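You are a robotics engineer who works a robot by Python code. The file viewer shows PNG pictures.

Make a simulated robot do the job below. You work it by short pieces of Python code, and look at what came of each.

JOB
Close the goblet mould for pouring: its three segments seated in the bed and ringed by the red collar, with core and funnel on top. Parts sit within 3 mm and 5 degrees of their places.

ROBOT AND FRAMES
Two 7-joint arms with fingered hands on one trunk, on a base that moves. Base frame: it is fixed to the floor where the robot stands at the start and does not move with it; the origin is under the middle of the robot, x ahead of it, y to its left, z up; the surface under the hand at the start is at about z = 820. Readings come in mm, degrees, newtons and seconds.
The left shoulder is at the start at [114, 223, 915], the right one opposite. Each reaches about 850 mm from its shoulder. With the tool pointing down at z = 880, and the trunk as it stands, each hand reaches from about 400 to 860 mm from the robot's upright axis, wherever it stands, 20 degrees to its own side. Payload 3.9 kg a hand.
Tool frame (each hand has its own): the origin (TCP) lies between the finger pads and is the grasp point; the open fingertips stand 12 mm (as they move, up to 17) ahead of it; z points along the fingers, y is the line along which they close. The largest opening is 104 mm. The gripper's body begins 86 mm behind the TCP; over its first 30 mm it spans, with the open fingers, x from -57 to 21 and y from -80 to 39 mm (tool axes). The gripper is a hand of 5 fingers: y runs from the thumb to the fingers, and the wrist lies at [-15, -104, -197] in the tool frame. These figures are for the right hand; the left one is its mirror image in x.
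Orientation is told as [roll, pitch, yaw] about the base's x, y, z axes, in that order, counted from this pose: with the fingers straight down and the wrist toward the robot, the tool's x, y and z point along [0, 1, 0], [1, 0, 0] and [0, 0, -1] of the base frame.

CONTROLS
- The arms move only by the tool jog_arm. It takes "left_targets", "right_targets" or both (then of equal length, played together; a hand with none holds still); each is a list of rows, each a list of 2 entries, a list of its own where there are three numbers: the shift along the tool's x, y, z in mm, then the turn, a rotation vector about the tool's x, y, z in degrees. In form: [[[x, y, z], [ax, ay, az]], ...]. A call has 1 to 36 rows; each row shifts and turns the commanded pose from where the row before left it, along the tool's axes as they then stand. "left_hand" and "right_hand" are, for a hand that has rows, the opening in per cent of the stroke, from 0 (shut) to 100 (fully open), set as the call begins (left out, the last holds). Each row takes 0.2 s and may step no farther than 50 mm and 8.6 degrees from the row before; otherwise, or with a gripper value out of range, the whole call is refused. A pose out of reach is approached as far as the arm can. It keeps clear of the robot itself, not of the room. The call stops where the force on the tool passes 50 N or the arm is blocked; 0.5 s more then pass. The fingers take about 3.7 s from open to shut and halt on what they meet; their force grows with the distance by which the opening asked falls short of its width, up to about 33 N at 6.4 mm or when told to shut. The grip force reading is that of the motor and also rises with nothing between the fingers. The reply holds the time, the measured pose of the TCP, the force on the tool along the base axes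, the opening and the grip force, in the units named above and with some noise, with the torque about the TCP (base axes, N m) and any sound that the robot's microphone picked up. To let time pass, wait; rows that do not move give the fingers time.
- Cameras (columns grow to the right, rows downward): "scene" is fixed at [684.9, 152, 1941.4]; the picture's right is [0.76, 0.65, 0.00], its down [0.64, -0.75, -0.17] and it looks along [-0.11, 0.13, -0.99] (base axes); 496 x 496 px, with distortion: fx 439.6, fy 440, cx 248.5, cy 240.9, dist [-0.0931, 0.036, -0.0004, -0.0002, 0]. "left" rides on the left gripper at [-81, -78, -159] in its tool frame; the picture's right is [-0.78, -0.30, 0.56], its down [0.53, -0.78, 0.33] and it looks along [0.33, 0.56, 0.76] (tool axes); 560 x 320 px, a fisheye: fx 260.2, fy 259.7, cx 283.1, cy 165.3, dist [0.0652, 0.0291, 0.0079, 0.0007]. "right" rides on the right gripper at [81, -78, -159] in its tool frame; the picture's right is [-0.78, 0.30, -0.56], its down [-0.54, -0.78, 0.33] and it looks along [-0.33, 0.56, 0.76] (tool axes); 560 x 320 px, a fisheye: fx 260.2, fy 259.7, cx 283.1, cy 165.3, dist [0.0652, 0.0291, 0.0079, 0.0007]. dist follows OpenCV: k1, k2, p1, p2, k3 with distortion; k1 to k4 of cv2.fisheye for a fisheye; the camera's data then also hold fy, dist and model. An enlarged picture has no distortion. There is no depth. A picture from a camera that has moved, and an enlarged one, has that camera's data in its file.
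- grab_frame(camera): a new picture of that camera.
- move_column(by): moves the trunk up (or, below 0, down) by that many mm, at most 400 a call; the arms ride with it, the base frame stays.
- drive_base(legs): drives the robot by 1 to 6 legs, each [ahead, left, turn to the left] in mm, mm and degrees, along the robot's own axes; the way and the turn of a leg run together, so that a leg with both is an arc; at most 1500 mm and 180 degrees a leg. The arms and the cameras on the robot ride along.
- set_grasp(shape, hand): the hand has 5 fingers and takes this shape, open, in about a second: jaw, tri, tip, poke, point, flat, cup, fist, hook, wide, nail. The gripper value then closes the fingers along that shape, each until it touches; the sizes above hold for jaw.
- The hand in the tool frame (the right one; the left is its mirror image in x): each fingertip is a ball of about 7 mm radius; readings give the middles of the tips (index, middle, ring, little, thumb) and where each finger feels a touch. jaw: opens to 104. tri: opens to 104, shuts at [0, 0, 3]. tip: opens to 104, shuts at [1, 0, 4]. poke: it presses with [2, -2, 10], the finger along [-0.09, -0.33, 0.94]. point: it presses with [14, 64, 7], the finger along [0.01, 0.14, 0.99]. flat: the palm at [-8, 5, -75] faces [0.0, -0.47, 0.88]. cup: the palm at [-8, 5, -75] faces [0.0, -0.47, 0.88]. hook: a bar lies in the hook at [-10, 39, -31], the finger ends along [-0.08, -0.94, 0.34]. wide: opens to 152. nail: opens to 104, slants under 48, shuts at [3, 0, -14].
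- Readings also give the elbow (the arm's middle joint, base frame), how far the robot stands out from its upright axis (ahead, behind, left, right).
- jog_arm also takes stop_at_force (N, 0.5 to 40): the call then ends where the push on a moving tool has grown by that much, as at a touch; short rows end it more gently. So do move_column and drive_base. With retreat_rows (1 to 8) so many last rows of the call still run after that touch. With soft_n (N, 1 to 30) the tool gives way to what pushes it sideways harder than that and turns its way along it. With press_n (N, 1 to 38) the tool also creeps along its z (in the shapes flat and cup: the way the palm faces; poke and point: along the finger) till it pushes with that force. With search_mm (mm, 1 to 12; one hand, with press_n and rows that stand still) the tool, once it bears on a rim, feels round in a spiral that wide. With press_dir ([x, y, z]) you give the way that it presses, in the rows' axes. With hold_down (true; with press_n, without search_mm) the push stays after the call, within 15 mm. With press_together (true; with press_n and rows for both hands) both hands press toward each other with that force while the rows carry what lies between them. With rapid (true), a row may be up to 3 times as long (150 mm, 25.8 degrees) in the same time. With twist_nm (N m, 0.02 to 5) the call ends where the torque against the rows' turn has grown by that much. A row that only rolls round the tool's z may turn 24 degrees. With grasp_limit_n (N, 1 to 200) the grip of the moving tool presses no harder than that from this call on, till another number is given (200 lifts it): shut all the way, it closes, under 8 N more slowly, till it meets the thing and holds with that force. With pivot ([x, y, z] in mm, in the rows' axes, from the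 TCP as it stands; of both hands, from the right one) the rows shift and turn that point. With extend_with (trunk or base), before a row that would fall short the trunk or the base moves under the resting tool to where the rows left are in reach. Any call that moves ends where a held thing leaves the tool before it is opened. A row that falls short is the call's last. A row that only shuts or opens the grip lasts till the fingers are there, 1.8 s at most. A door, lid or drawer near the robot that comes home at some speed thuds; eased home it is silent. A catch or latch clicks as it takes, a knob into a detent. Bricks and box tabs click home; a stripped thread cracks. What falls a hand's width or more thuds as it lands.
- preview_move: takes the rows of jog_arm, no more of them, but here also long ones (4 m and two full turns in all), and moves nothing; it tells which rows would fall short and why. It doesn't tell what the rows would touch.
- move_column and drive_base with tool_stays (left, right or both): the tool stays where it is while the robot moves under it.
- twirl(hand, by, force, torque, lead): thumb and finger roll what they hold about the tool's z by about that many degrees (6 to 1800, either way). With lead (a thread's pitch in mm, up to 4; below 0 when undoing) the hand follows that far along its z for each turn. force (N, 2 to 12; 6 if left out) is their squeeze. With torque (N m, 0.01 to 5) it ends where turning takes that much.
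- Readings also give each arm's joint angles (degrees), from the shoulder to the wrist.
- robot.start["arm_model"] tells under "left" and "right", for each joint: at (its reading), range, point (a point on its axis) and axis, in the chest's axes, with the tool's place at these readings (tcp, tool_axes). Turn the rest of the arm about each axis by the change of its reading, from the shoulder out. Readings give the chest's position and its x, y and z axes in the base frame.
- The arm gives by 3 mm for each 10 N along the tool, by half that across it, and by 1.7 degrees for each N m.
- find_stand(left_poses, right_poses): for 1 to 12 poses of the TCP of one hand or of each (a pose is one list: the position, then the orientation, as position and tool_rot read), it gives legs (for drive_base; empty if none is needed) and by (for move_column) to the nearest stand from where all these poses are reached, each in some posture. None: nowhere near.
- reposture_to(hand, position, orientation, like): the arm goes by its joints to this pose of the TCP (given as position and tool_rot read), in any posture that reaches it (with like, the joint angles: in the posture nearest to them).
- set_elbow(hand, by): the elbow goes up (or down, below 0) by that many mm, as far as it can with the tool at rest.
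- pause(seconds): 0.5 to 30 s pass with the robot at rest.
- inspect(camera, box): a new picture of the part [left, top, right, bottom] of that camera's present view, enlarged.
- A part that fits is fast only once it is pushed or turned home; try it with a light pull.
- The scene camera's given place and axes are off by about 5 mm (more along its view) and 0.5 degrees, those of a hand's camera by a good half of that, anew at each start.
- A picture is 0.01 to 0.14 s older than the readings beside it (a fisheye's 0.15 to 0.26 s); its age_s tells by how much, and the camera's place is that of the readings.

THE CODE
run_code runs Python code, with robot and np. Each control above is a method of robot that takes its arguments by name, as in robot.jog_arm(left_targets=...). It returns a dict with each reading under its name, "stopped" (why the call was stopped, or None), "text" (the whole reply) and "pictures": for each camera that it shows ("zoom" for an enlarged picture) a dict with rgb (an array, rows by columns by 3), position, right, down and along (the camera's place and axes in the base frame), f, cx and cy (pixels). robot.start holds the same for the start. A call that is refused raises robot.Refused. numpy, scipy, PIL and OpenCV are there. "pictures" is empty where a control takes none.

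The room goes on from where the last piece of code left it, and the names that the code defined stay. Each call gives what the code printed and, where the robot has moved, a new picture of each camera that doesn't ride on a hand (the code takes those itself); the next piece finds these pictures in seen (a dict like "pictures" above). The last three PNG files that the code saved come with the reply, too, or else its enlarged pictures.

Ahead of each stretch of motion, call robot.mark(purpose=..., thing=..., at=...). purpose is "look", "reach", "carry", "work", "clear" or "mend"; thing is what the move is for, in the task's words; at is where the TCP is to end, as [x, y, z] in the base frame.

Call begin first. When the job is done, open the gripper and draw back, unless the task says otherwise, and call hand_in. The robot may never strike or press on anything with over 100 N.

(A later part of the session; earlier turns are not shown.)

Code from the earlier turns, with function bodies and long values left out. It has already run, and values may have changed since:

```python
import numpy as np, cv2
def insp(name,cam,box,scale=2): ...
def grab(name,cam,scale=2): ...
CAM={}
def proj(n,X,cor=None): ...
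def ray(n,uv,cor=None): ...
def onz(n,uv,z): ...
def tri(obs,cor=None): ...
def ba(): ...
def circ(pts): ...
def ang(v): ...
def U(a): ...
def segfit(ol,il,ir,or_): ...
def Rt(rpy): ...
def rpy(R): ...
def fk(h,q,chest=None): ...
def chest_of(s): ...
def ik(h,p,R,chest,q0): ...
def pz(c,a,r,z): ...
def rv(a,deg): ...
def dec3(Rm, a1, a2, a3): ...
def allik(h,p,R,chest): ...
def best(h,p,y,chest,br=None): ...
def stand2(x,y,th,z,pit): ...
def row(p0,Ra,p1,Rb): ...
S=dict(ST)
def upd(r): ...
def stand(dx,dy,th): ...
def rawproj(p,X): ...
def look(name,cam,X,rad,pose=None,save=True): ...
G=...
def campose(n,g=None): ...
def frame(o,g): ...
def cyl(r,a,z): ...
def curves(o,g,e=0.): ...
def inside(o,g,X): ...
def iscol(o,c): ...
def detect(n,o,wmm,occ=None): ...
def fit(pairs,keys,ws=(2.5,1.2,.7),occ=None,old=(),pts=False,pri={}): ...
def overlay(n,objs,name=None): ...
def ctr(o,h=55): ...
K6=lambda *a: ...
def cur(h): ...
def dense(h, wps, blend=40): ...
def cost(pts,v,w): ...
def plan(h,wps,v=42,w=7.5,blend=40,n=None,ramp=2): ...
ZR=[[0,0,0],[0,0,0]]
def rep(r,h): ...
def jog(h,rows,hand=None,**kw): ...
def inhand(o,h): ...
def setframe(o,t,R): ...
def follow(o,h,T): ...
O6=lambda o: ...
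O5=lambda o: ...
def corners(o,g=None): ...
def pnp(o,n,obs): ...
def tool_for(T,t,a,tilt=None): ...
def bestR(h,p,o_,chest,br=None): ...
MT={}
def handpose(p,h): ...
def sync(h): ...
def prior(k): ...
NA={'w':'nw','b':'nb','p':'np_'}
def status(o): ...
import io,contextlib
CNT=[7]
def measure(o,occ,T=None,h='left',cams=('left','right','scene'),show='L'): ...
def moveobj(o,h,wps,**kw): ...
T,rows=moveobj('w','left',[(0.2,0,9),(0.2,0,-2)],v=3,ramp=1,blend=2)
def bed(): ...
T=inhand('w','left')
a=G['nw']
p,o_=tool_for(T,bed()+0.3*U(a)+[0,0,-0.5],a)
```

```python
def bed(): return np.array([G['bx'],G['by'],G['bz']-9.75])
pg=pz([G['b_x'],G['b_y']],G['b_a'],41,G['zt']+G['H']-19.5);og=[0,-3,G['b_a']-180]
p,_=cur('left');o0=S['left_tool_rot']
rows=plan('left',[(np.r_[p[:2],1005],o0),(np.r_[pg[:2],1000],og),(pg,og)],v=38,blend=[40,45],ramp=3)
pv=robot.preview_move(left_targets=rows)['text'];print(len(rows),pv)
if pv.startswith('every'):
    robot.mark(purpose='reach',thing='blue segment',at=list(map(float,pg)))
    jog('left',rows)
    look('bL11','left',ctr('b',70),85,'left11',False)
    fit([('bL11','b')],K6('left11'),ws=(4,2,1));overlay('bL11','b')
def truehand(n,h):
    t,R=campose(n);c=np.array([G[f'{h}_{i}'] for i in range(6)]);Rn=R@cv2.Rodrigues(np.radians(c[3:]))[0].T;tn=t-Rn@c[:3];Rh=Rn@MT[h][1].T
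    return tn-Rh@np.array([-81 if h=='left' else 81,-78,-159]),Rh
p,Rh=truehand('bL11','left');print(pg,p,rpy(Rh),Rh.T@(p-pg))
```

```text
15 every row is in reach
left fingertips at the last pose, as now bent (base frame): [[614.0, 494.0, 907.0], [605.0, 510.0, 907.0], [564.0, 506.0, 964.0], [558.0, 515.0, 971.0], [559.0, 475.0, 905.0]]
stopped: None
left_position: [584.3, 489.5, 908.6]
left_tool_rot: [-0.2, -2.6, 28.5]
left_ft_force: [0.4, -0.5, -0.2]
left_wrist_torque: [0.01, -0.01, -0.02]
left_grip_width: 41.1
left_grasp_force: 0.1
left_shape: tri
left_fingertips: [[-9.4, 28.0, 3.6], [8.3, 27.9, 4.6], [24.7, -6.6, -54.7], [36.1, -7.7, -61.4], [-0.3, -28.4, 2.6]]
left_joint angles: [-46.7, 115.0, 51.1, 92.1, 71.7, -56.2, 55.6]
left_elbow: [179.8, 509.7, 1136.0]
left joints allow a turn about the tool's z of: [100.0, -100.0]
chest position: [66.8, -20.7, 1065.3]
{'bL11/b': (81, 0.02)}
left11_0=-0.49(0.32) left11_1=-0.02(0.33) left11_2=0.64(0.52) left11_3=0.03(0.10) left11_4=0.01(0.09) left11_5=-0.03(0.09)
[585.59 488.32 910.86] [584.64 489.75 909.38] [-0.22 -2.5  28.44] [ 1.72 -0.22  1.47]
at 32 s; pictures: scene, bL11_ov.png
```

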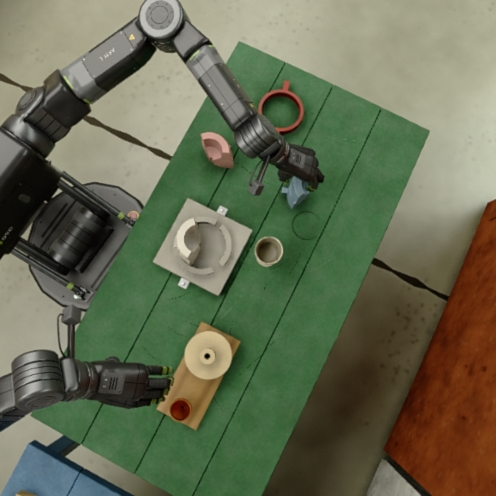

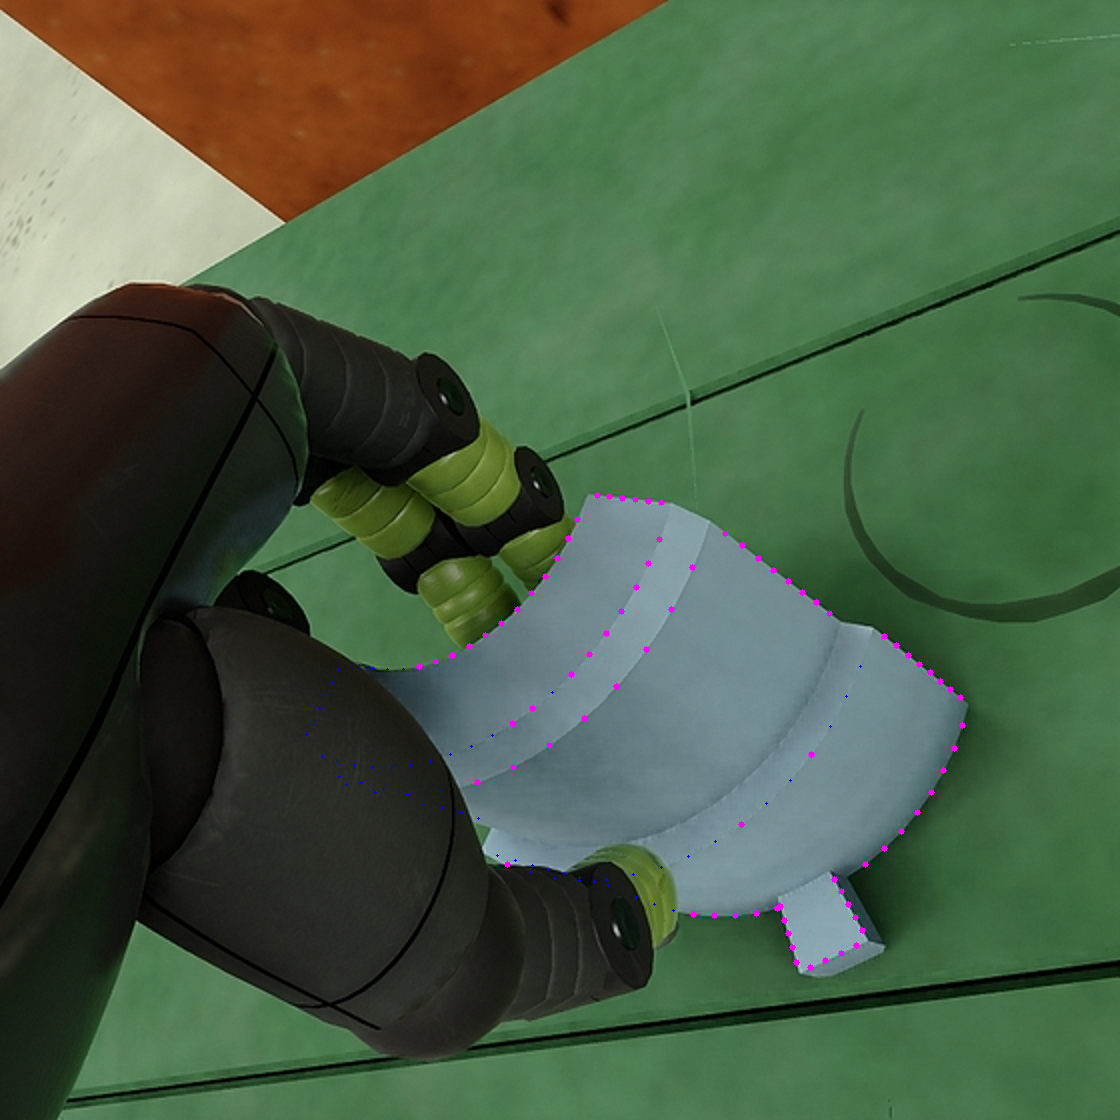

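```python
jog('left',[[[-1.5,0,0],[0,0,0]],ZR,ZR],hand=0,grasp_limit_n=22)
T=inhand('b','left');Tb0=T;a=G['nb']
pe,oe=tool_for(T,bed()+10*U(a)-6*U(a+90)+[0,0,19],a);print(pe,oe)
p,_=cur('left');o0=np.array(S['left_tool_rot'])
rows=plan('left',[(p+[0,0,52],o0),(pe+[8,45,14],oe),(pe,oe)],v=28,w=7,blend=[30,30],ramp=3)
pv=robot.preview_move(left_targets=rows)['text'];print(len(rows),pv)
if pv.startswith('every') and 12<S['left_grip_width']<20:
    robot.mark(purpose='carry',thing='blue segment',at=list(map(float,tool_for(T,bed(),a)[0])))
    jog('left',rows);measure('b','w',T,show='LRS')
```

```text
stopped: None
left_position: [586.2, 487.1, 909.4]
left_tool_rot: [-0.2, -2.6, 28.5]
left_ft_force: [0.7, 0.6, 1.1]
left_mean force: [0.71, 0.18, 0.65]
left_wrist_torque: [-0.01, -0.01, 0.0]
left_grip_width: 18.2
left_grasp_force: 7.6
left_shape: tri
left_fingertips: [[-9.1, 17.7, 5.3], [8.4, 17.4, 4.0], [24.7, -6.6, -54.7], [36.1, -7.7, -61.4], [0.7, -17.5, 3.4]]
left_touch: [[-11.0, 12.1, 5.6], [11.8, 12.5, 4.4], -, -, [0.6, -9.8, 2.3]]
left_joint angles: [-46.5, 115.2, 51.1, 92.4, 71.6, -56.4, 56.0]
left_elbow: [180.4, 505.7, 1138.5]
left joints allow a turn about the tool's z of: [100.0, -100.0]
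chest position: [67.0, -20.7, 1065.3]
[498.49 277.86 944.5 ] [ -0.2   -2.6  -86.59]
22 every row is in reach
left fingertips at the last pose, as now bent (base frame): [[489.0, 259.0, 940.0], [507.0, 260.0, 941.0], [522.0, 289.0, 999.0], [533.0, 291.0, 1006.0], [496.0, 295.0, 940.0]]
stopped: None
left_position: [498.4, 277.3, 944.3]
left_tool_rot: [0.1, -2.5, -86.4]
left_ft_force: [0.0, -0.3, -2.2]
left_wrist_torque: [0.0, 0.01, 0.01]
left_grip_width: 16.2
left_grasp_force: 21.1
left_shape: tri
left_fingertips: [[-9.0, 15.5, 3.6], [8.8, 15.9, 3.5], [25.0, -4.8, -65.9], [36.9, -4.9, -70.2], [-0.1, -16.7, 1.8]]
left_touch: [[-10.2, 10.9, 5.0], [10.2, 11.1, 4.0], -, -, [-0.7, -10.7, 3.3]]
left_joint angles: [-55.3, 120.9, 67.8, 91.4, 139.1, -73.1, -68.4]
left_elbow: [218.1, 496.2, 1132.1]
left joints allow a turn about the tool's z of: [90.0, -200.0]
chest position: [67.2, -21.0, 1065.1]
{'bL11/B': (40, 0.06), 'bR11/B': (69, 0.05), 'bL11/w': (84, 0.07), 'bR11/w': (83, 0.04), 'bL11/b': (91, 0.04), 'bR11/b': (10, 0.14), 'bS11/b': (7, 0.61)}
b_x=501.03(0.23) b_y=242.02(0.17) b_dz=34.14(0.23) b_a=92.10(0.20) b_tx=1.21(0.12) b_ty=-0.90(0.12) left11_0=-0.22(0.34) left11_1=2.18(0.37) left11_2=-1.73(0.27) left11_3=-0.00(0.08) left11_4=0.05(0.07) left11_5=0.01(0.06) right11_0=-0.09(0.38) right11_1=-0.13(0.39) right11_2=0.31(0.40) right11_3=0.14(0.05) right11_4=0.04(0.06) right11_5=0.12(0.06)
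b radial 15.11 tang -5.22 up 18.04 yaw -1.01 | lean radial -1.16 tang 0.96
at 38 s; pictures: scene, bL11_ov.png, bR11_ov.png, bS11_ov.png
```

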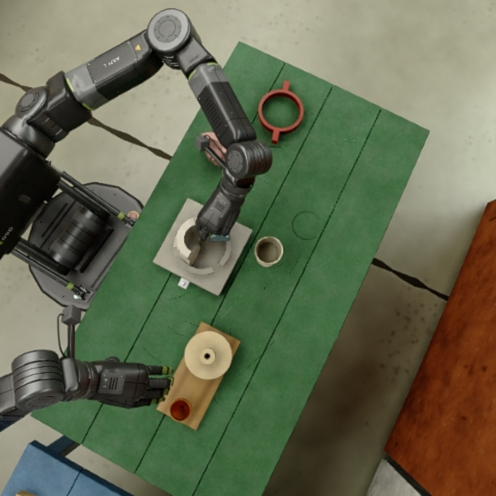

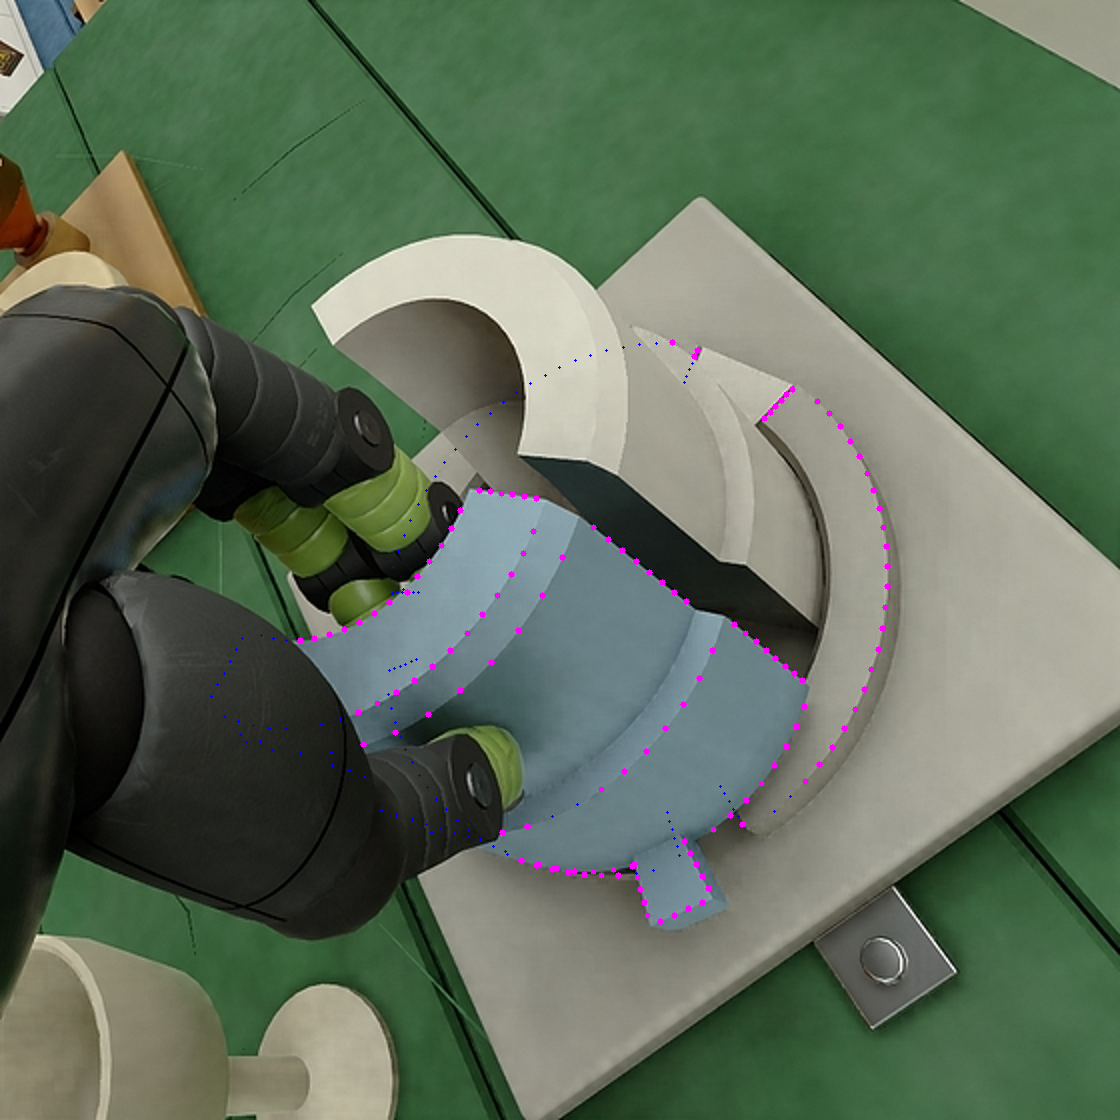

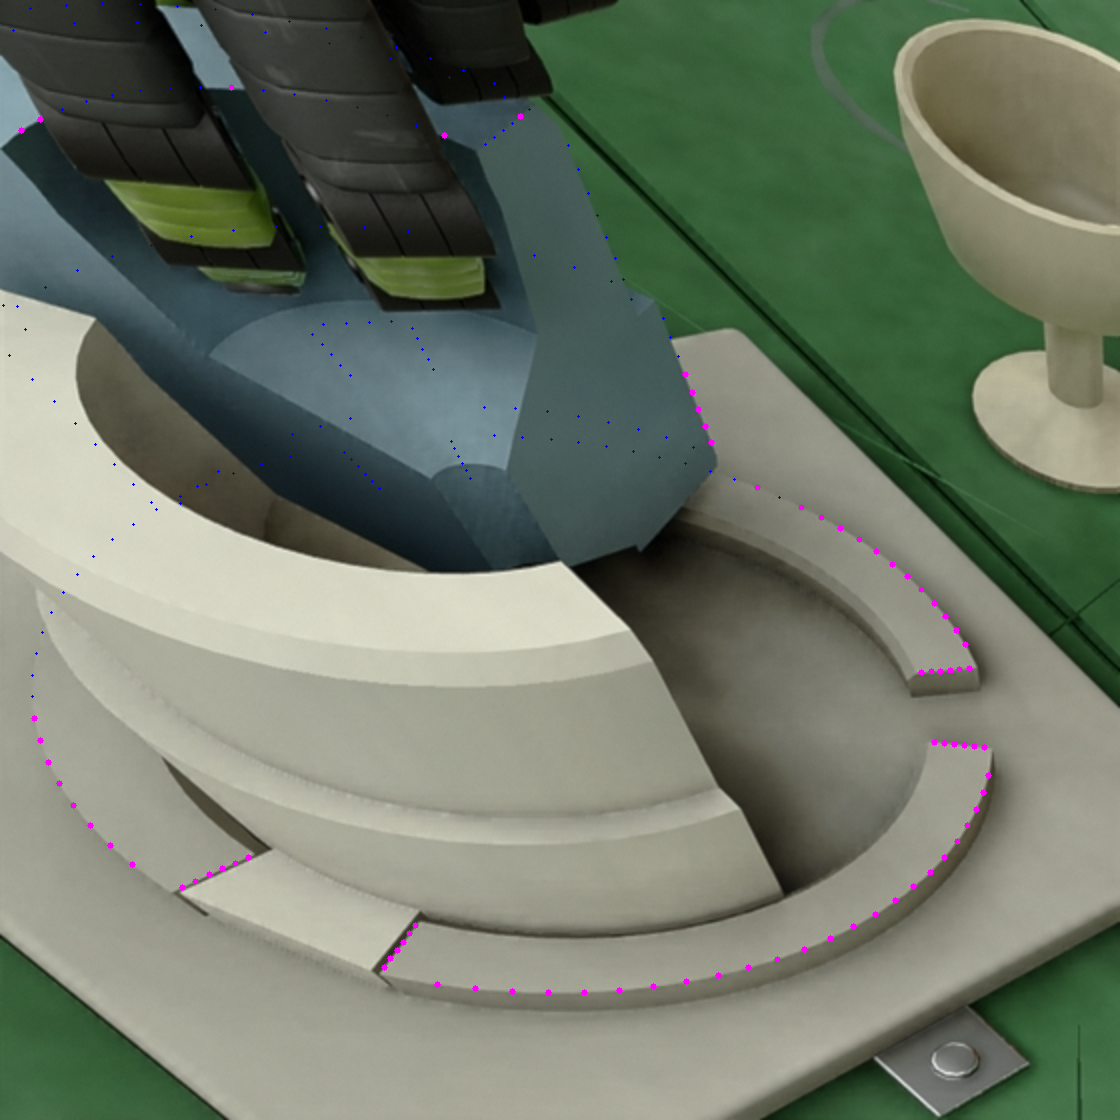

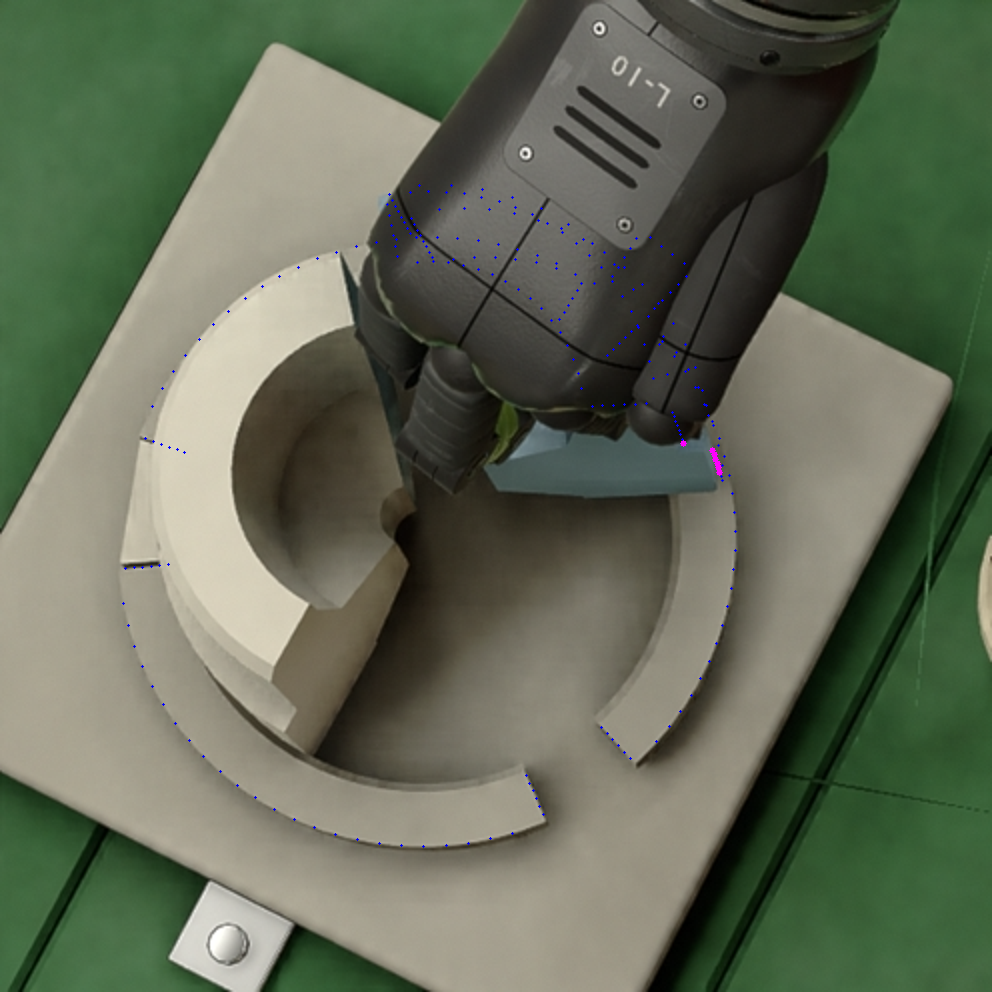

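```python
T,rows=moveobj('b','left',[(1.0,-0.4,12)],v=6,ramp=1)
jog('left',rows);measure('b','w',T,cams=('left','right'))
```

```text
stopped: None
left_position: [494.4, 265.3, 938.0]
left_tool_rot: [-0.9, -3.6, -85.6]
left_ft_force: [0.1, 0.0, -2.0]
left_wrist_torque: [0.04, -0.05, -0.04]
left_grip_width: 15.4
left_grasp_force: 22.3
left_shape: tri
left_fingertips: [[-9.0, 15.5, 3.6], [8.3, 14.7, 3.8], [25.0, -4.8, -65.9], [36.9, -4.9, -70.2], [-0.9, -15.9, 2.4]]
left_touch: [[-10.2, 11.1, 5.3], [9.1, 10.9, 4.6], -, -, [-1.3, -11.2, 3.0]]
left_joint angles: [-52.7, 121.5, 63.2, 93.3, 141.9, -69.8, -68.3]
left_elbow: [219.6, 490.6, 1139.0]
left joints allow a turn about the tool's z of: [90.0, -200.0]
chest position: [66.7, -19.6, 1063.9]
{'bL12/B': (48, 0.04), 'bR12/B': (70, 0.04), 'bL12/w': (61, 0.06), 'bR12/w': (79, 0.06), 'bL12/b': (91, 0.02), 'bR12/b': (10, 0.03)}
b_x=494.47(0.24) b_y=227.19(0.15) b_dz=27.20(0.20) b_a=93.40(0.22) b_tx=0.57(0.11) b_ty=0.83(0.13) left12_0=0.31(0.33) left12_1=1.15(0.42) left12_2=-1.11(0.24) left12_3=0.00(0.09) left12_4=0.11(0.08) left12_5=-0.07(0.07) right12_0=-0.32(0.39) right12_1=-0.03(0.40) right12_2=1.17(0.41) right12_3=0.07(0.05) right12_4=0.00(0.06) right12_5=0.16(0.06)
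b radial 0.66 tang 2.14 up 11.10 yaw 0.28 | lean radial -0.62 tang -0.80
at 40 s; pictures: scene, bL12_ov.png
```

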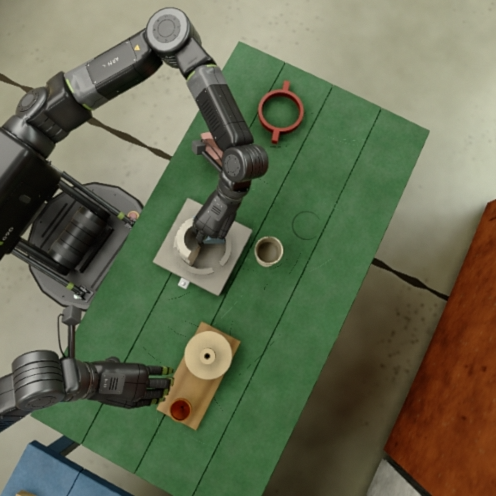

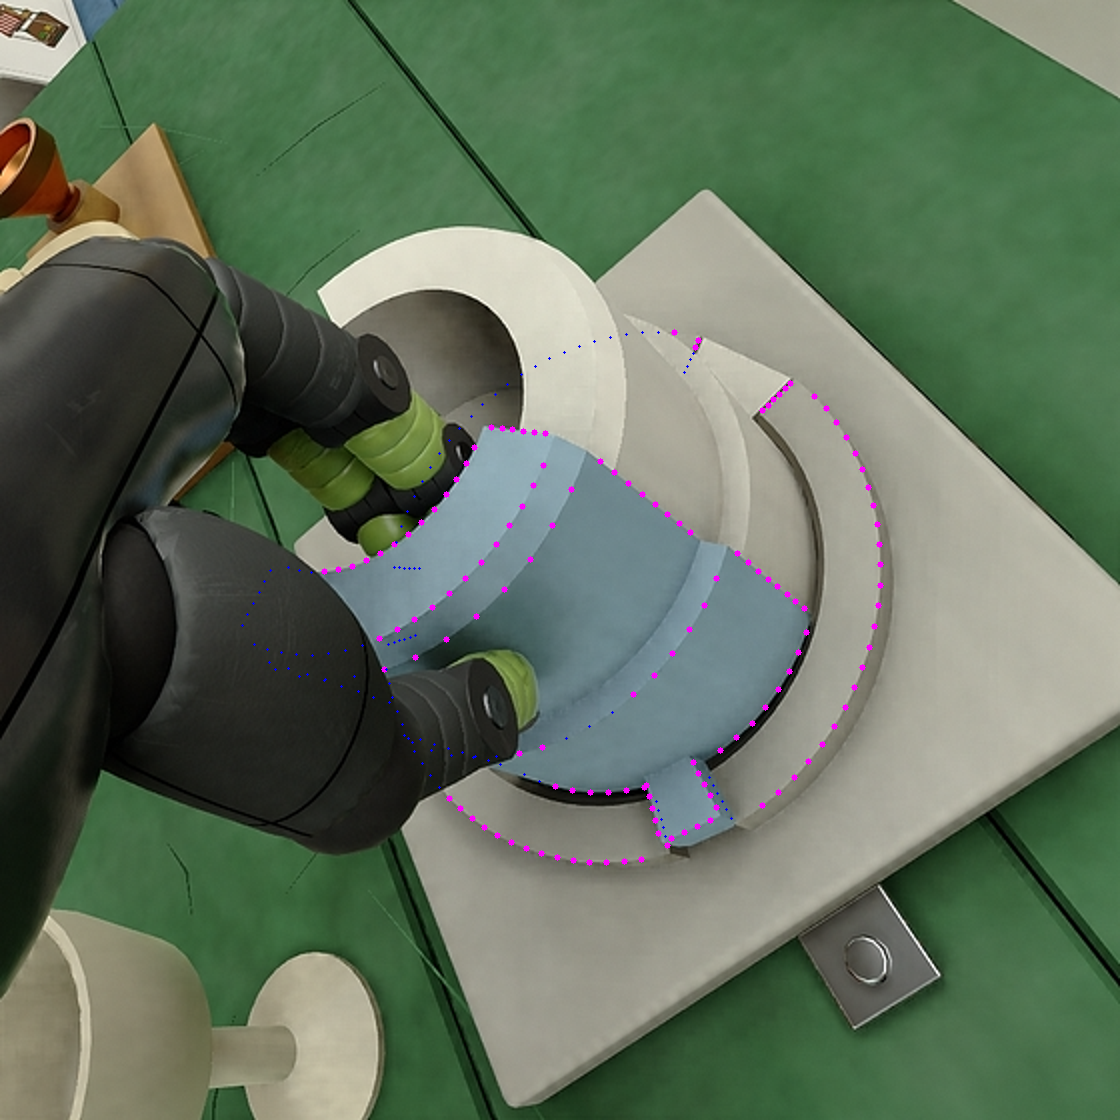

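```python
_isc=iscol
def iscol(o,c):
    if o=='b': return (c[...,2]>1.1*c[...,0])&(c[...,2]>0.9*c[...,1])&(c[...,2]>65)
    return _isc(o,c)
def measure(o,occ,T=None,h='left',cams=('left','right','scene'),show='L',skip=()):
    CNT[0]+=1;c=CNT[0]
    if T is not None: follow(o,h,T)
    ns=[];ps=[]
    for cam in cams:
        n=f'{o}{cam[0].upper()}{c}';ps_=None if cam=='scene' else f'{cam}{c}'
        if look(n,cam,bed()+[0,0,55],108,ps_,False): ns.append(n);ps+=[ps_] if ps_ else []
    hb=[(n,'B') for n in ns if CAM[n]!='scene']+[(n,q) for n in ns for q in occ];ho=[(n,o) for n in ns if CAM[n] not in skip]
    OO=lambda o:O6(o) if o in 'wbp' else O5(o)
    ok=[q+'_'+k for q in occ for k in ('xya' if q in 'wbp' else 'xy')]
    with contextlib.redirect_stdout(io.StringIO()):
        if ps: fit(hb,K6(*ps),ws=(3,1.5),occ=occ+o+'B')
        if ok: fit(hb,K6(*ps)+ok,ws=(2,1),occ=occ+o+'B')
        fit(ho,OO(o),ws=(4,3,2,1.2),occ=occ+'B')
    fit(hb+ho,OO(o)+ok+K6(*ps),ws=(1.2,.7),occ=occ+o+'B')
    for q in occ+o: status(q)
    for n in ns:
        if n[1] in show: overlay(n,o+occ+'B')
measure('b','w',show='RS',skip=('scene',))
```

```text
{'bL13/B': (48, 0.05), 'bR13/B': (70, 0.04), 'bL13/w': (61, 0.04), 'bR13/w': (80, 0.03), 'bS13/w': (68, 0.04), 'bL13/b': (89, 0.02), 'bR13/b': (22, 0.03)}
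b_x=494.42(0.23) b_y=227.18(0.15) b_dz=27.22(0.18) b_a=93.42(0.21) b_tx=0.54(0.11) b_ty=0.80(0.11) w_x=496.64(0.08) w_y=225.90(0.07) w_a=-147.45(0.10) left13_0=0.62(0.34) left13_1=1.15(0.42) left13_2=-1.19(0.24) left13_3=-0.00(0.09) left13_4=0.05(0.08) left13_5=-0.07(0.07) right13_0=-0.19(0.40) right13_1=-0.09(0.42) right13_2=1.09(0.43) right13_3=0.11(0.05) right13_4=0.01(0.06) right13_5=0.11(0.06)
w radial 0.41 tang 0.63 up -0.03 yaw -0.59 | lean radial -0.01 tang -0.01
b radial 0.65 tang 2.18 up 11.12 yaw 0.31 | lean radial -0.58 tang -0.77
at 40 s; pictures: bR13_ov.png, bS13_ov.png
```

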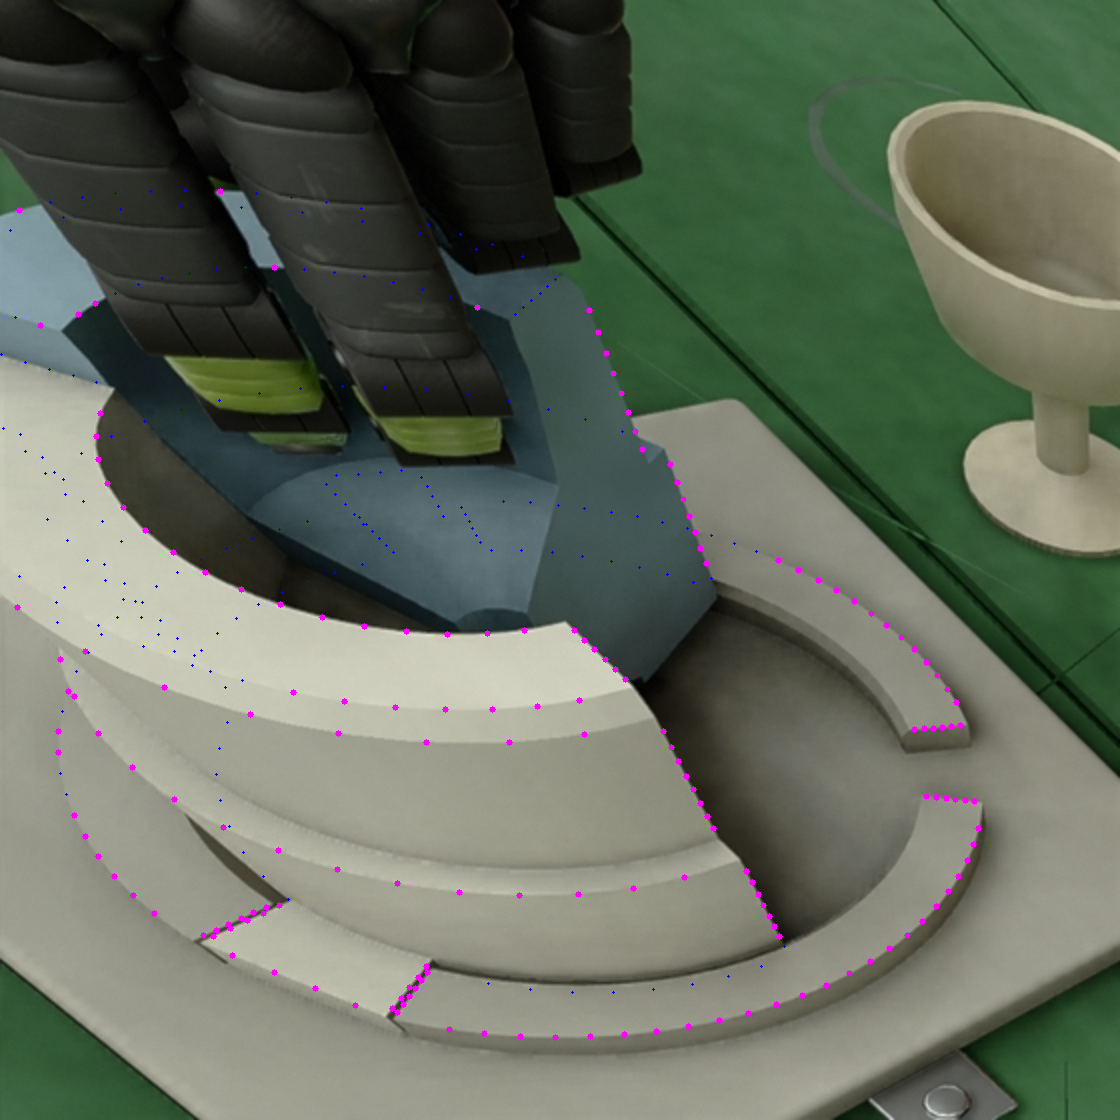

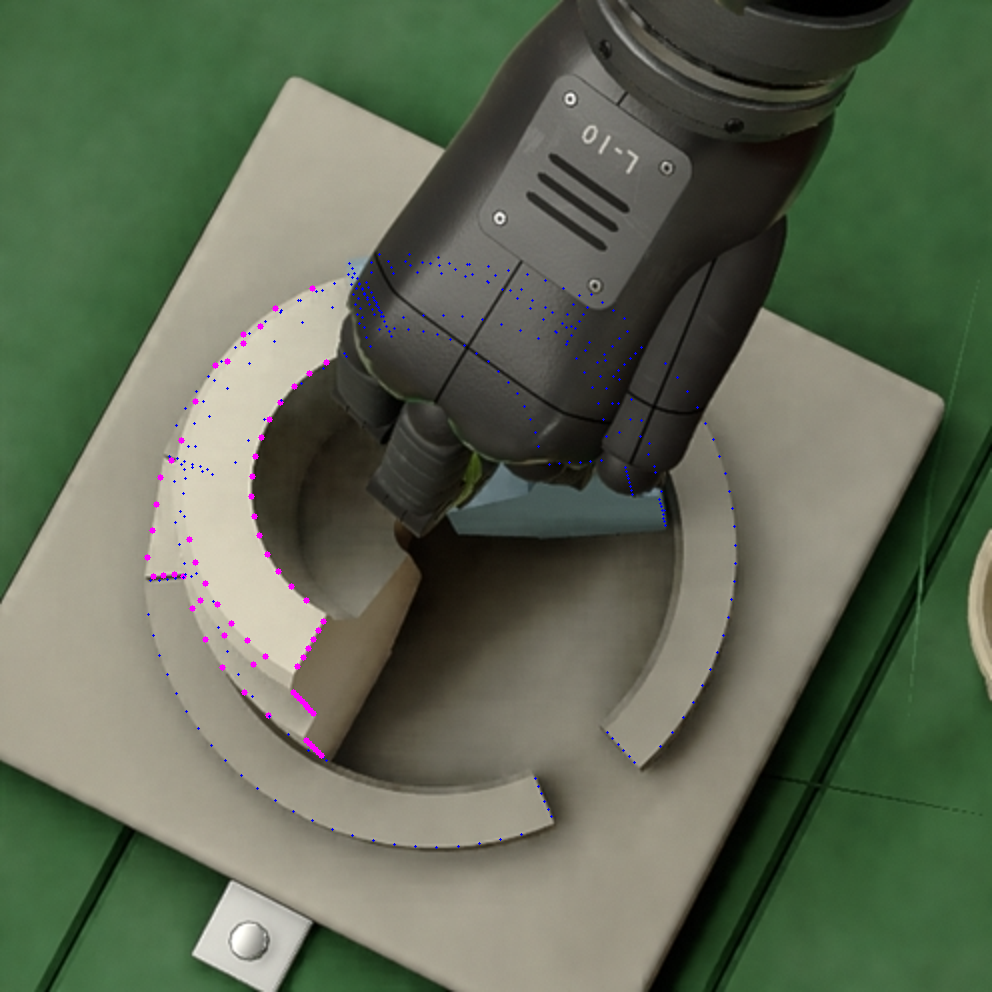

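```python
T,rows=moveobj('b','left',[(0.4,0.3,10.3),(0.4,0.3,-2.5)],v=3,ramp=1,blend=1)
jog('left',rows+[ZR]*2,stop_at_force=7);measure('b','w',T,skip=('scene',))
```

```text
stopped: None
left_position: [494.4, 265.9, 925.7]
left_tool_rot: [-0.6, -4.2, -85.7]
left_ft_force: [-0.5, -0.8, 2.2]
left_mean force: [-0.03, -1.05, 2.1]
left_wrist_torque: [0.0, -0.01, -0.03]
left_grip_width: 15.4
left_grasp_force: 22.1
left_shape: tri
left_fingertips: [[-8.4, 14.6, 4.2], [9.2, 15.5, 3.7], [25.0, -4.8, -65.9], [36.9, -4.9, -70.2], [-1.1, -16.0, 3.3]]
left_touch: [[-9.8, 11.1, 5.0], [11.0, 11.4, 3.9], -, -, [-0.8, -11.2, 3.2]]
left_joint angles: [-54.2, 121.0, 62.9, 93.5, 141.9, -68.3, -70.1]
left_elbow: [218.0, 491.5, 1135.8]
left joints allow a turn about the tool's z of: [100.0, -210.0]
chest position: [65.8, -19.3, 1065.2]
{'bL14/B': (58, 0.04), 'bR14/B': (72, 0.04), 'bL14/w': (82, 0.04), 'bR14/w': (85, 0.03), 'bS14/w': (75, 0.05), 'bL14/b': (76, 0.05), 'bR14/b': (27, 0.05)}
b_x=497.64(0.30) b_y=227.10(0.26) b_dz=16.13(0.17) b_a=94.69(0.26) b_tx=0.02(0.15) b_ty=0.06(0.12) w_x=496.51(0.07) w_y=225.91(0.07) w_a=-147.27(0.08) left14_0=0.29(0.33) left14_1=0.52(0.34) left14_2=-0.68(0.22) left14_3=0.05(0.08) left14_4=-0.07(0.08) left14_5=-0.04(0.06) right14_0=-0.53(0.39) right14_1=-0.01(0.41) right14_2=1.01(0.43) right14_3=0.09(0.05) right14_4=-0.00(0.06) right14_5=0.07(0.06)
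w radial 0.51 tang 0.55 up -0.03 yaw -0.41 | lean radial -0.01 tang -0.01
b radial 0.39 tang -1.03 up 0.03 yaw 1.58 | lean radial -0.02 tang -0.06
at 41 s; pictures: scene, bL14_ov.png
```

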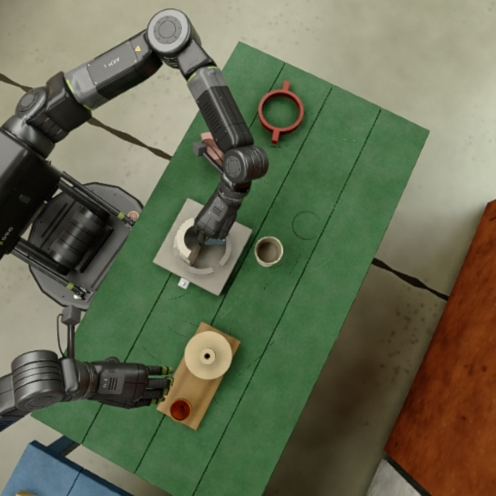

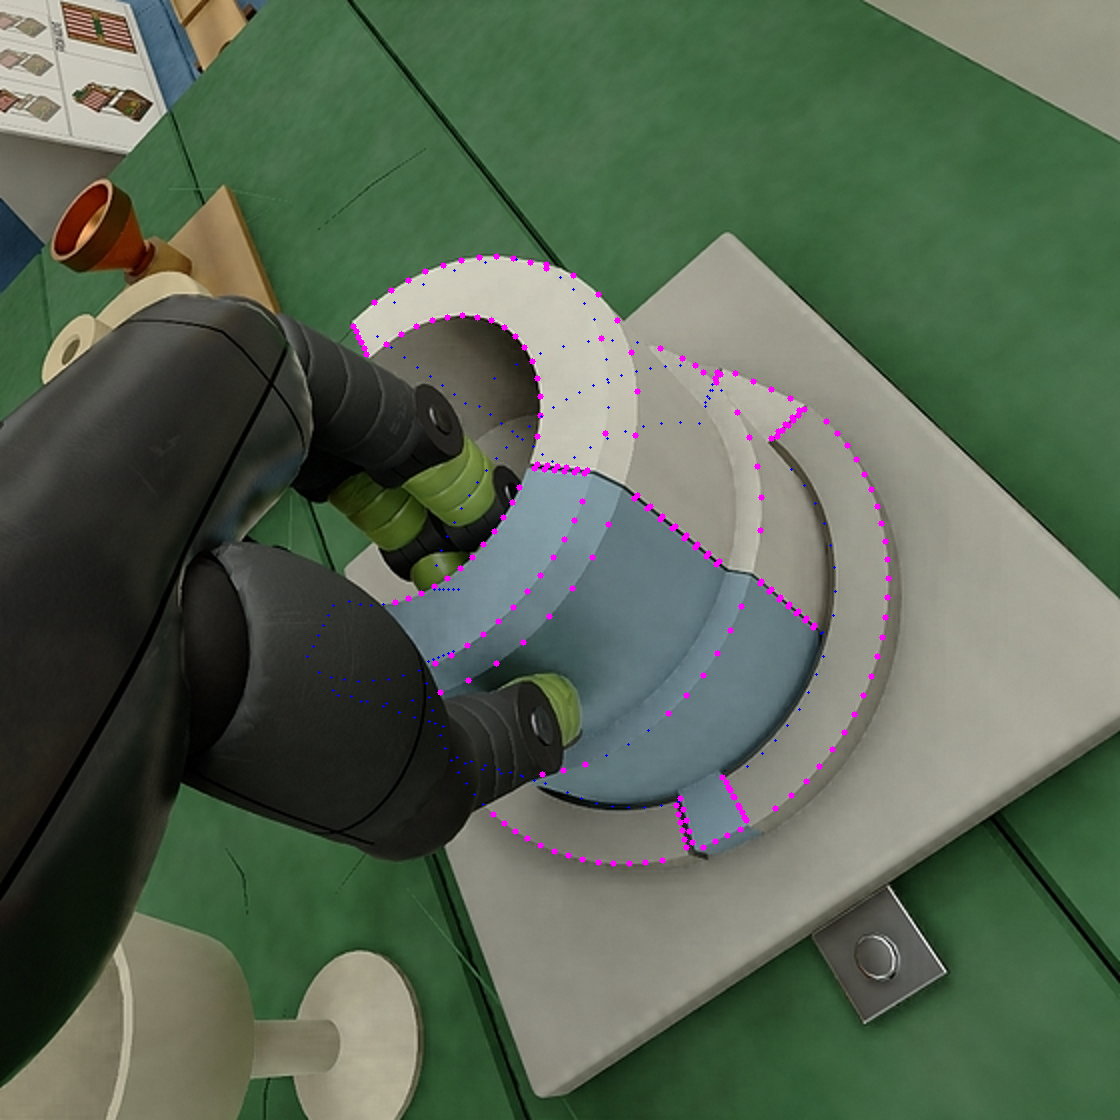

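```python
pg=pz([G['p_x'],G['p_y']],G['p_a'],40.8,G['zt']+G['H']-19.5);og=[0,0,G['p_a']]
p,_=cur('left');o0=np.array(S['left_tool_rot'])
wps=[(np.r_[p[:2],995],o0),(np.r_[pg[:2],990],og),(pg,og)]
rows=plan('left',wps,v=32,w=8.2,blend=[25,35],ramp=2)
pv=robot.preview_move(left_targets=rows)['text'];print(len(rows),pv)
if pv.startswith('every'):
    robot.mark(purpose='clear',thing='blue segment',at=[float(p[0]),float(p[1]),995])
    jog('left',[ZR],hand=40)
    assert S['left_grip_width']>34
    robot.mark(purpose='reach',thing='pink segment',at=list(map(float,pg)))
    jog('left',plan('left',wps,v=32,w=8.2,blend=[25,35],ramp=2))
    look('pLa','left',ctr('p',70),85,'lefta',False)
    fit([('pLa','p')],K6('lefta'),ws=(4,2,1));overlay('pLa','p')
    p,Rh=truehand('pLa','left');print(pg,p,rpy(Rh),Rh.T@(p-pg))
```

```text
28 every row is in reach
left fingertips at the last pose, as now bent (base frame): [[376.0, 462.0, 904.0], [359.0, 461.0, 903.0], [344.0, 440.0, 973.0], [332.0, 439.0, 977.0], [371.0, 431.0, 905.0]]
stopped: None
left_position: [494.5, 266.4, 925.8]
left_tool_rot: [-0.6, -4.1, -85.6]
left_ft_force: [0.3, -0.5, 0.3]
left_mean force: [-0.24, -0.2, -0.25]
left_wrist_torque: [0.0, 0.0, -0.01]
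left_grip_width: 41.8
left_grasp_force: 0.0
left_shape: tri
left_fingertips: [[-9.3, 28.5, 4.0], [8.9, 27.1, 4.1], [24.6, -5.9, -55.8], [37.2, -7.8, -63.3], [-1.1, -29.1, 3.5]]
left_joint angles: [-54.2, 121.0, 62.9, 93.5, 141.9, -68.4, -70.0]
left_elbow: [218.0, 491.5, 1135.8]
left joints allow a turn about the tool's z of: [100.0, -210.0]
chest position: [66.1, -19.0, 1065.2]
stopped: None
left_position: [369.2, 448.4, 906.6]
left_tool_rot: [-0.2, 0.4, 94.2]
left_ft_force: [0.0, -0.7, 0.2]
left_wrist_torque: [0.0, 0.02, 0.01]
left_grip_width: 41.7
left_grasp_force: 0.0
left_shape: tri
left_fingertips: [[-7.7, 28.4, 3.6], [8.9, 27.1, 4.1], [24.6, -5.9, -55.8], [36.0, -7.9, -61.9], [-1.1, -29.1, 3.5]]
left_joint angles: [-12.8, 113.8, 20.7, 127.7, 79.2, -99.9, 133.6]
left_elbow: [116.6, 506.3, 1182.4]
left joints allow a turn about the tool's z of: [200.0, -70.0]
chest position: [65.5, -18.8, 1065.1]
{'pLa/p': (48, 0.03)}
lefta_0=-0.09(0.38) lefta_1=-1.83(0.37) lefta_2=0.58(0.88) lefta_3=0.05(0.11) lefta_4=-0.01(0.11) lefta_5=-0.01(0.10)
[367.96 445.85 910.86] [369.71 448.32 908.3 ] [-0.34  0.48 94.06] [-1.91  2.37  2.56]
at 50 s; pictures: scene, pLa_ov.png
```

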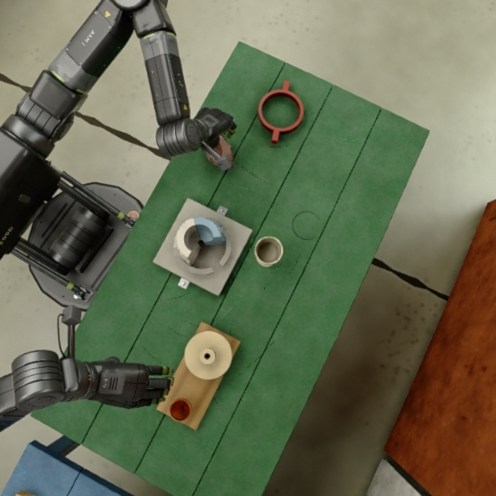

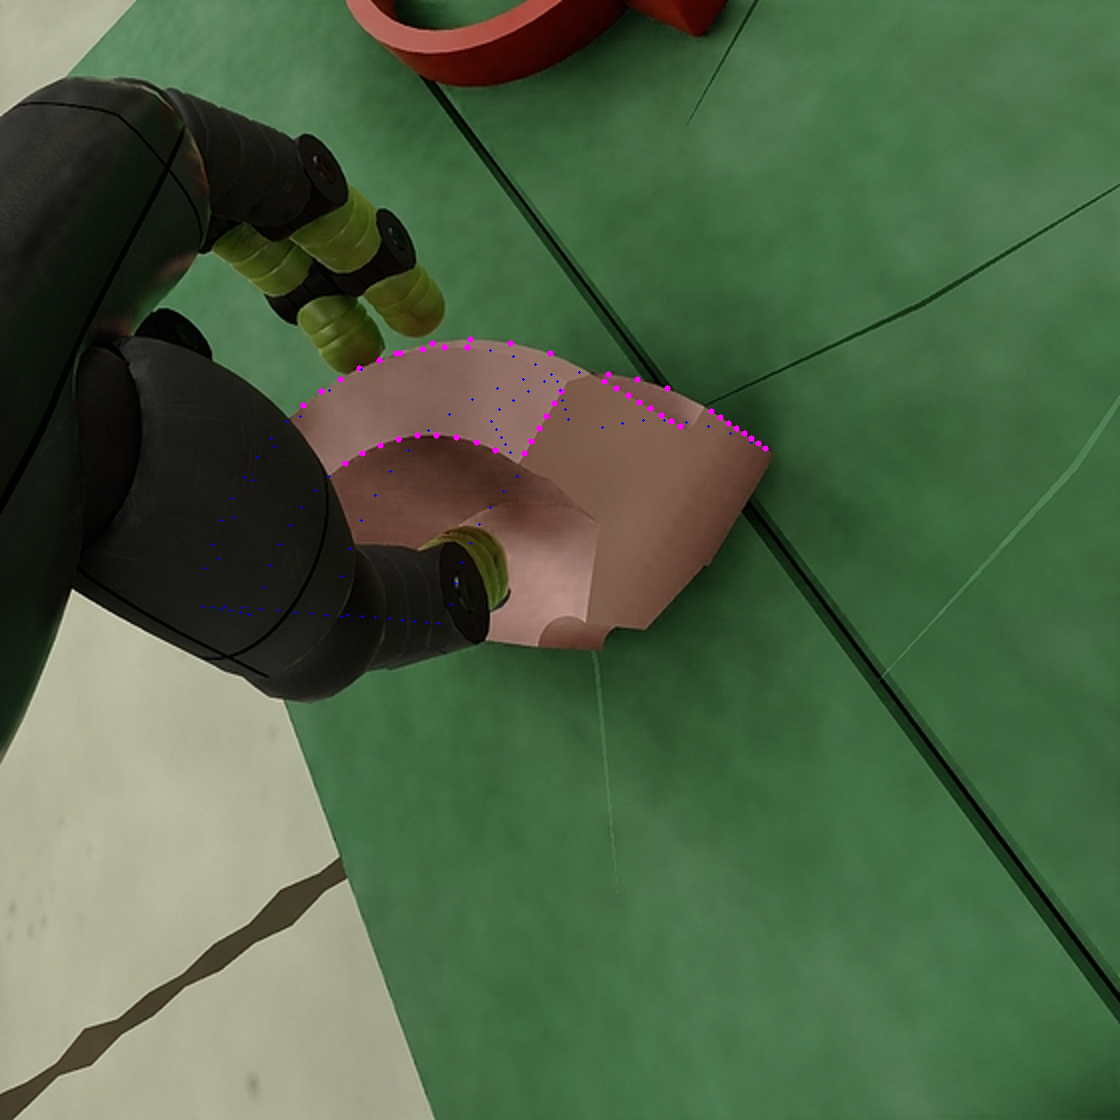

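```python
jog('left',[[[1.8,-2.4,-2],[0,0,0]]]+[ZR]*5,hand=0,grasp_limit_n=22)
T=inhand('p','left');a=G['np_']
pe,oe=tool_for(T,bed()+20*U(a)+[0,0,22],a);print(pe,oe)
p,_=cur('left');o0=np.array(S['left_tool_rot'])
rows=plan('left',[(p+[0,0,25],o0),(np.r_[p[:2]+[15,-15],1058],o0+[0,0,-28]),(np.r_[(pe+12*U(a))[:2],1062],oe),(pe,oe)],v=28,w=7,blend=[12,55,30],ramp=3)
pv=robot.preview_move(left_targets=rows)['text'];print(len(rows),pv)
if pv.startswith('every') and 12<S['left_grip_width']<22:
    robot.mark(purpose='carry',thing='pink segment',at=list(map(float,tool_for(T,bed(),a)[0])))
    jog('left',rows);measure('p','wb',T,show='LRS')
```

```text
stopped: None
left_position: [368.4, 442.8, 908.8]
left_tool_rot: [-0.3, 0.4, 94.1]
left_ft_force: [0.2, 1.1, 0.4]
left_mean force: [0.05, 0.5, 0.13]
left_wrist_torque: [-0.04, 0.0, -0.03]
left_grip_width: 13.6
left_grasp_force: 21.7
left_shape: tri
left_fingertips: [[-8.4, 12.2, 3.9], [9.2, 12.8, 3.8], [25.0, -7.4, -58.9], [36.0, -8.4, -65.1], [0.0, -15.0, 2.9]]
left_touch: [[-7.6, 8.6, 4.5], [7.8, 8.6, 3.7], -, -, [0.2, -10.7, 2.7]]
left_joint angles: [-12.8, 114.0, 21.1, 128.1, 79.8, -100.1, 134.1]
left_elbow: [116.9, 506.2, 1185.2]
left joints allow a turn about the tool's z of: [200.0, -70.0]
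chest position: [67.4, -19.8, 1065.6]
[551.82 209.71 946.9 ] [ -0.3    0.4  -17.47]
24 every row is in reach
left fingertips at the last pose, as now bent (base frame): [[562.0, 200.0, 942.0], [567.0, 216.0, 942.0], [553.0, 237.0, 1005.0], [555.0, 248.0, 1011.0], [537.0, 216.0, 943.0]]
stopped: None
left_position: [551.1, 211.0, 946.8]
left_tool_rot: [-0.3, 0.4, -17.0]
left_ft_force: [-0.4, 0.8, -3.5]
left_wrist_torque: [0.03, -0.04, -0.02]
left_grip_width: 9.9
left_grasp_force: 21.9
left_shape: tri
left_fingertips: [[-9.2, 12.7, 4.0], [6.8, 13.0, 3.8], [25.9, -4.6, -65.3], [37.7, -4.7, -71.1], [-1.9, -15.9, 2.7]]
left_touch: [[-9.4, 7.5, 5.5], [6.1, 7.9, 4.3], -, -, [-1.4, -10.1, 3.8]]
left_joint angles: [-35.3, 134.1, 47.2, 111.5, 93.3, -42.8, 39.7]
left_elbow: [231.1, 448.0, 1218.3]
left joints allow a turn about the tool's z of: [100.0, -70.0]
chest position: [68.1, -20.0, 1064.3]
{'pL15/B': (46, 0.04), 'pR15/B': (43, 0.05), 'pL15/w': (97, 0.04), 'pL15/b': (52, 0.03), 'pR15/w': (89, 0.04), 'pR15/b': (31, 0.01), 'pS15/w': (64, 0.05), 'pS15/b': (4, 0.14), 'pL15/p': (52, 0.05), 'pR15/p': (91, 0.03), 'pS15/p': (50, 0.08)}
p_x=512.29(0.17) p_y=223.33(0.13) p_dz=39.03(0.19) p_a=-17.25(0.14) p_tx=-0.72(0.08) p_ty=-1.44(0.09) w_x=496.50(0.07) w_y=225.91(0.06) w_a=-147.30(0.09) b_x=497.51(0.17) b_y=227.05(0.13) b_a=94.57(0.21) left15_0=-2.85(0.22) left15_1=0.71(0.25) left15_2=-1.44(0.24) left15_3=-0.04(0.07) left15_4=0.03(0.06) left15_5=0.04(0.06) right15_0=-0.63(0.33) right15_1=-0.11(0.43) right15_2=1.12(0.41) right15_3=0.04(0.06) right15_4=0.03(0.06) right15_5=0.08(0.06)
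w radial 0.52 tang 0.54 up -0.03 yaw -0.44 | lean radial -0.01 tang -0.01
b radial 0.35 tang -0.89 up 0.03 yaw 1.46 | lean radial -0.02 tang -0.06
p radial 15.95 tang 1.37 up 22.93 yaw -0.37 | lean radial -1.59 tang 0.27
at 57 s; pictures: scene, pL15_ov.png, pR15_ov.png, pS15_ov.png
```

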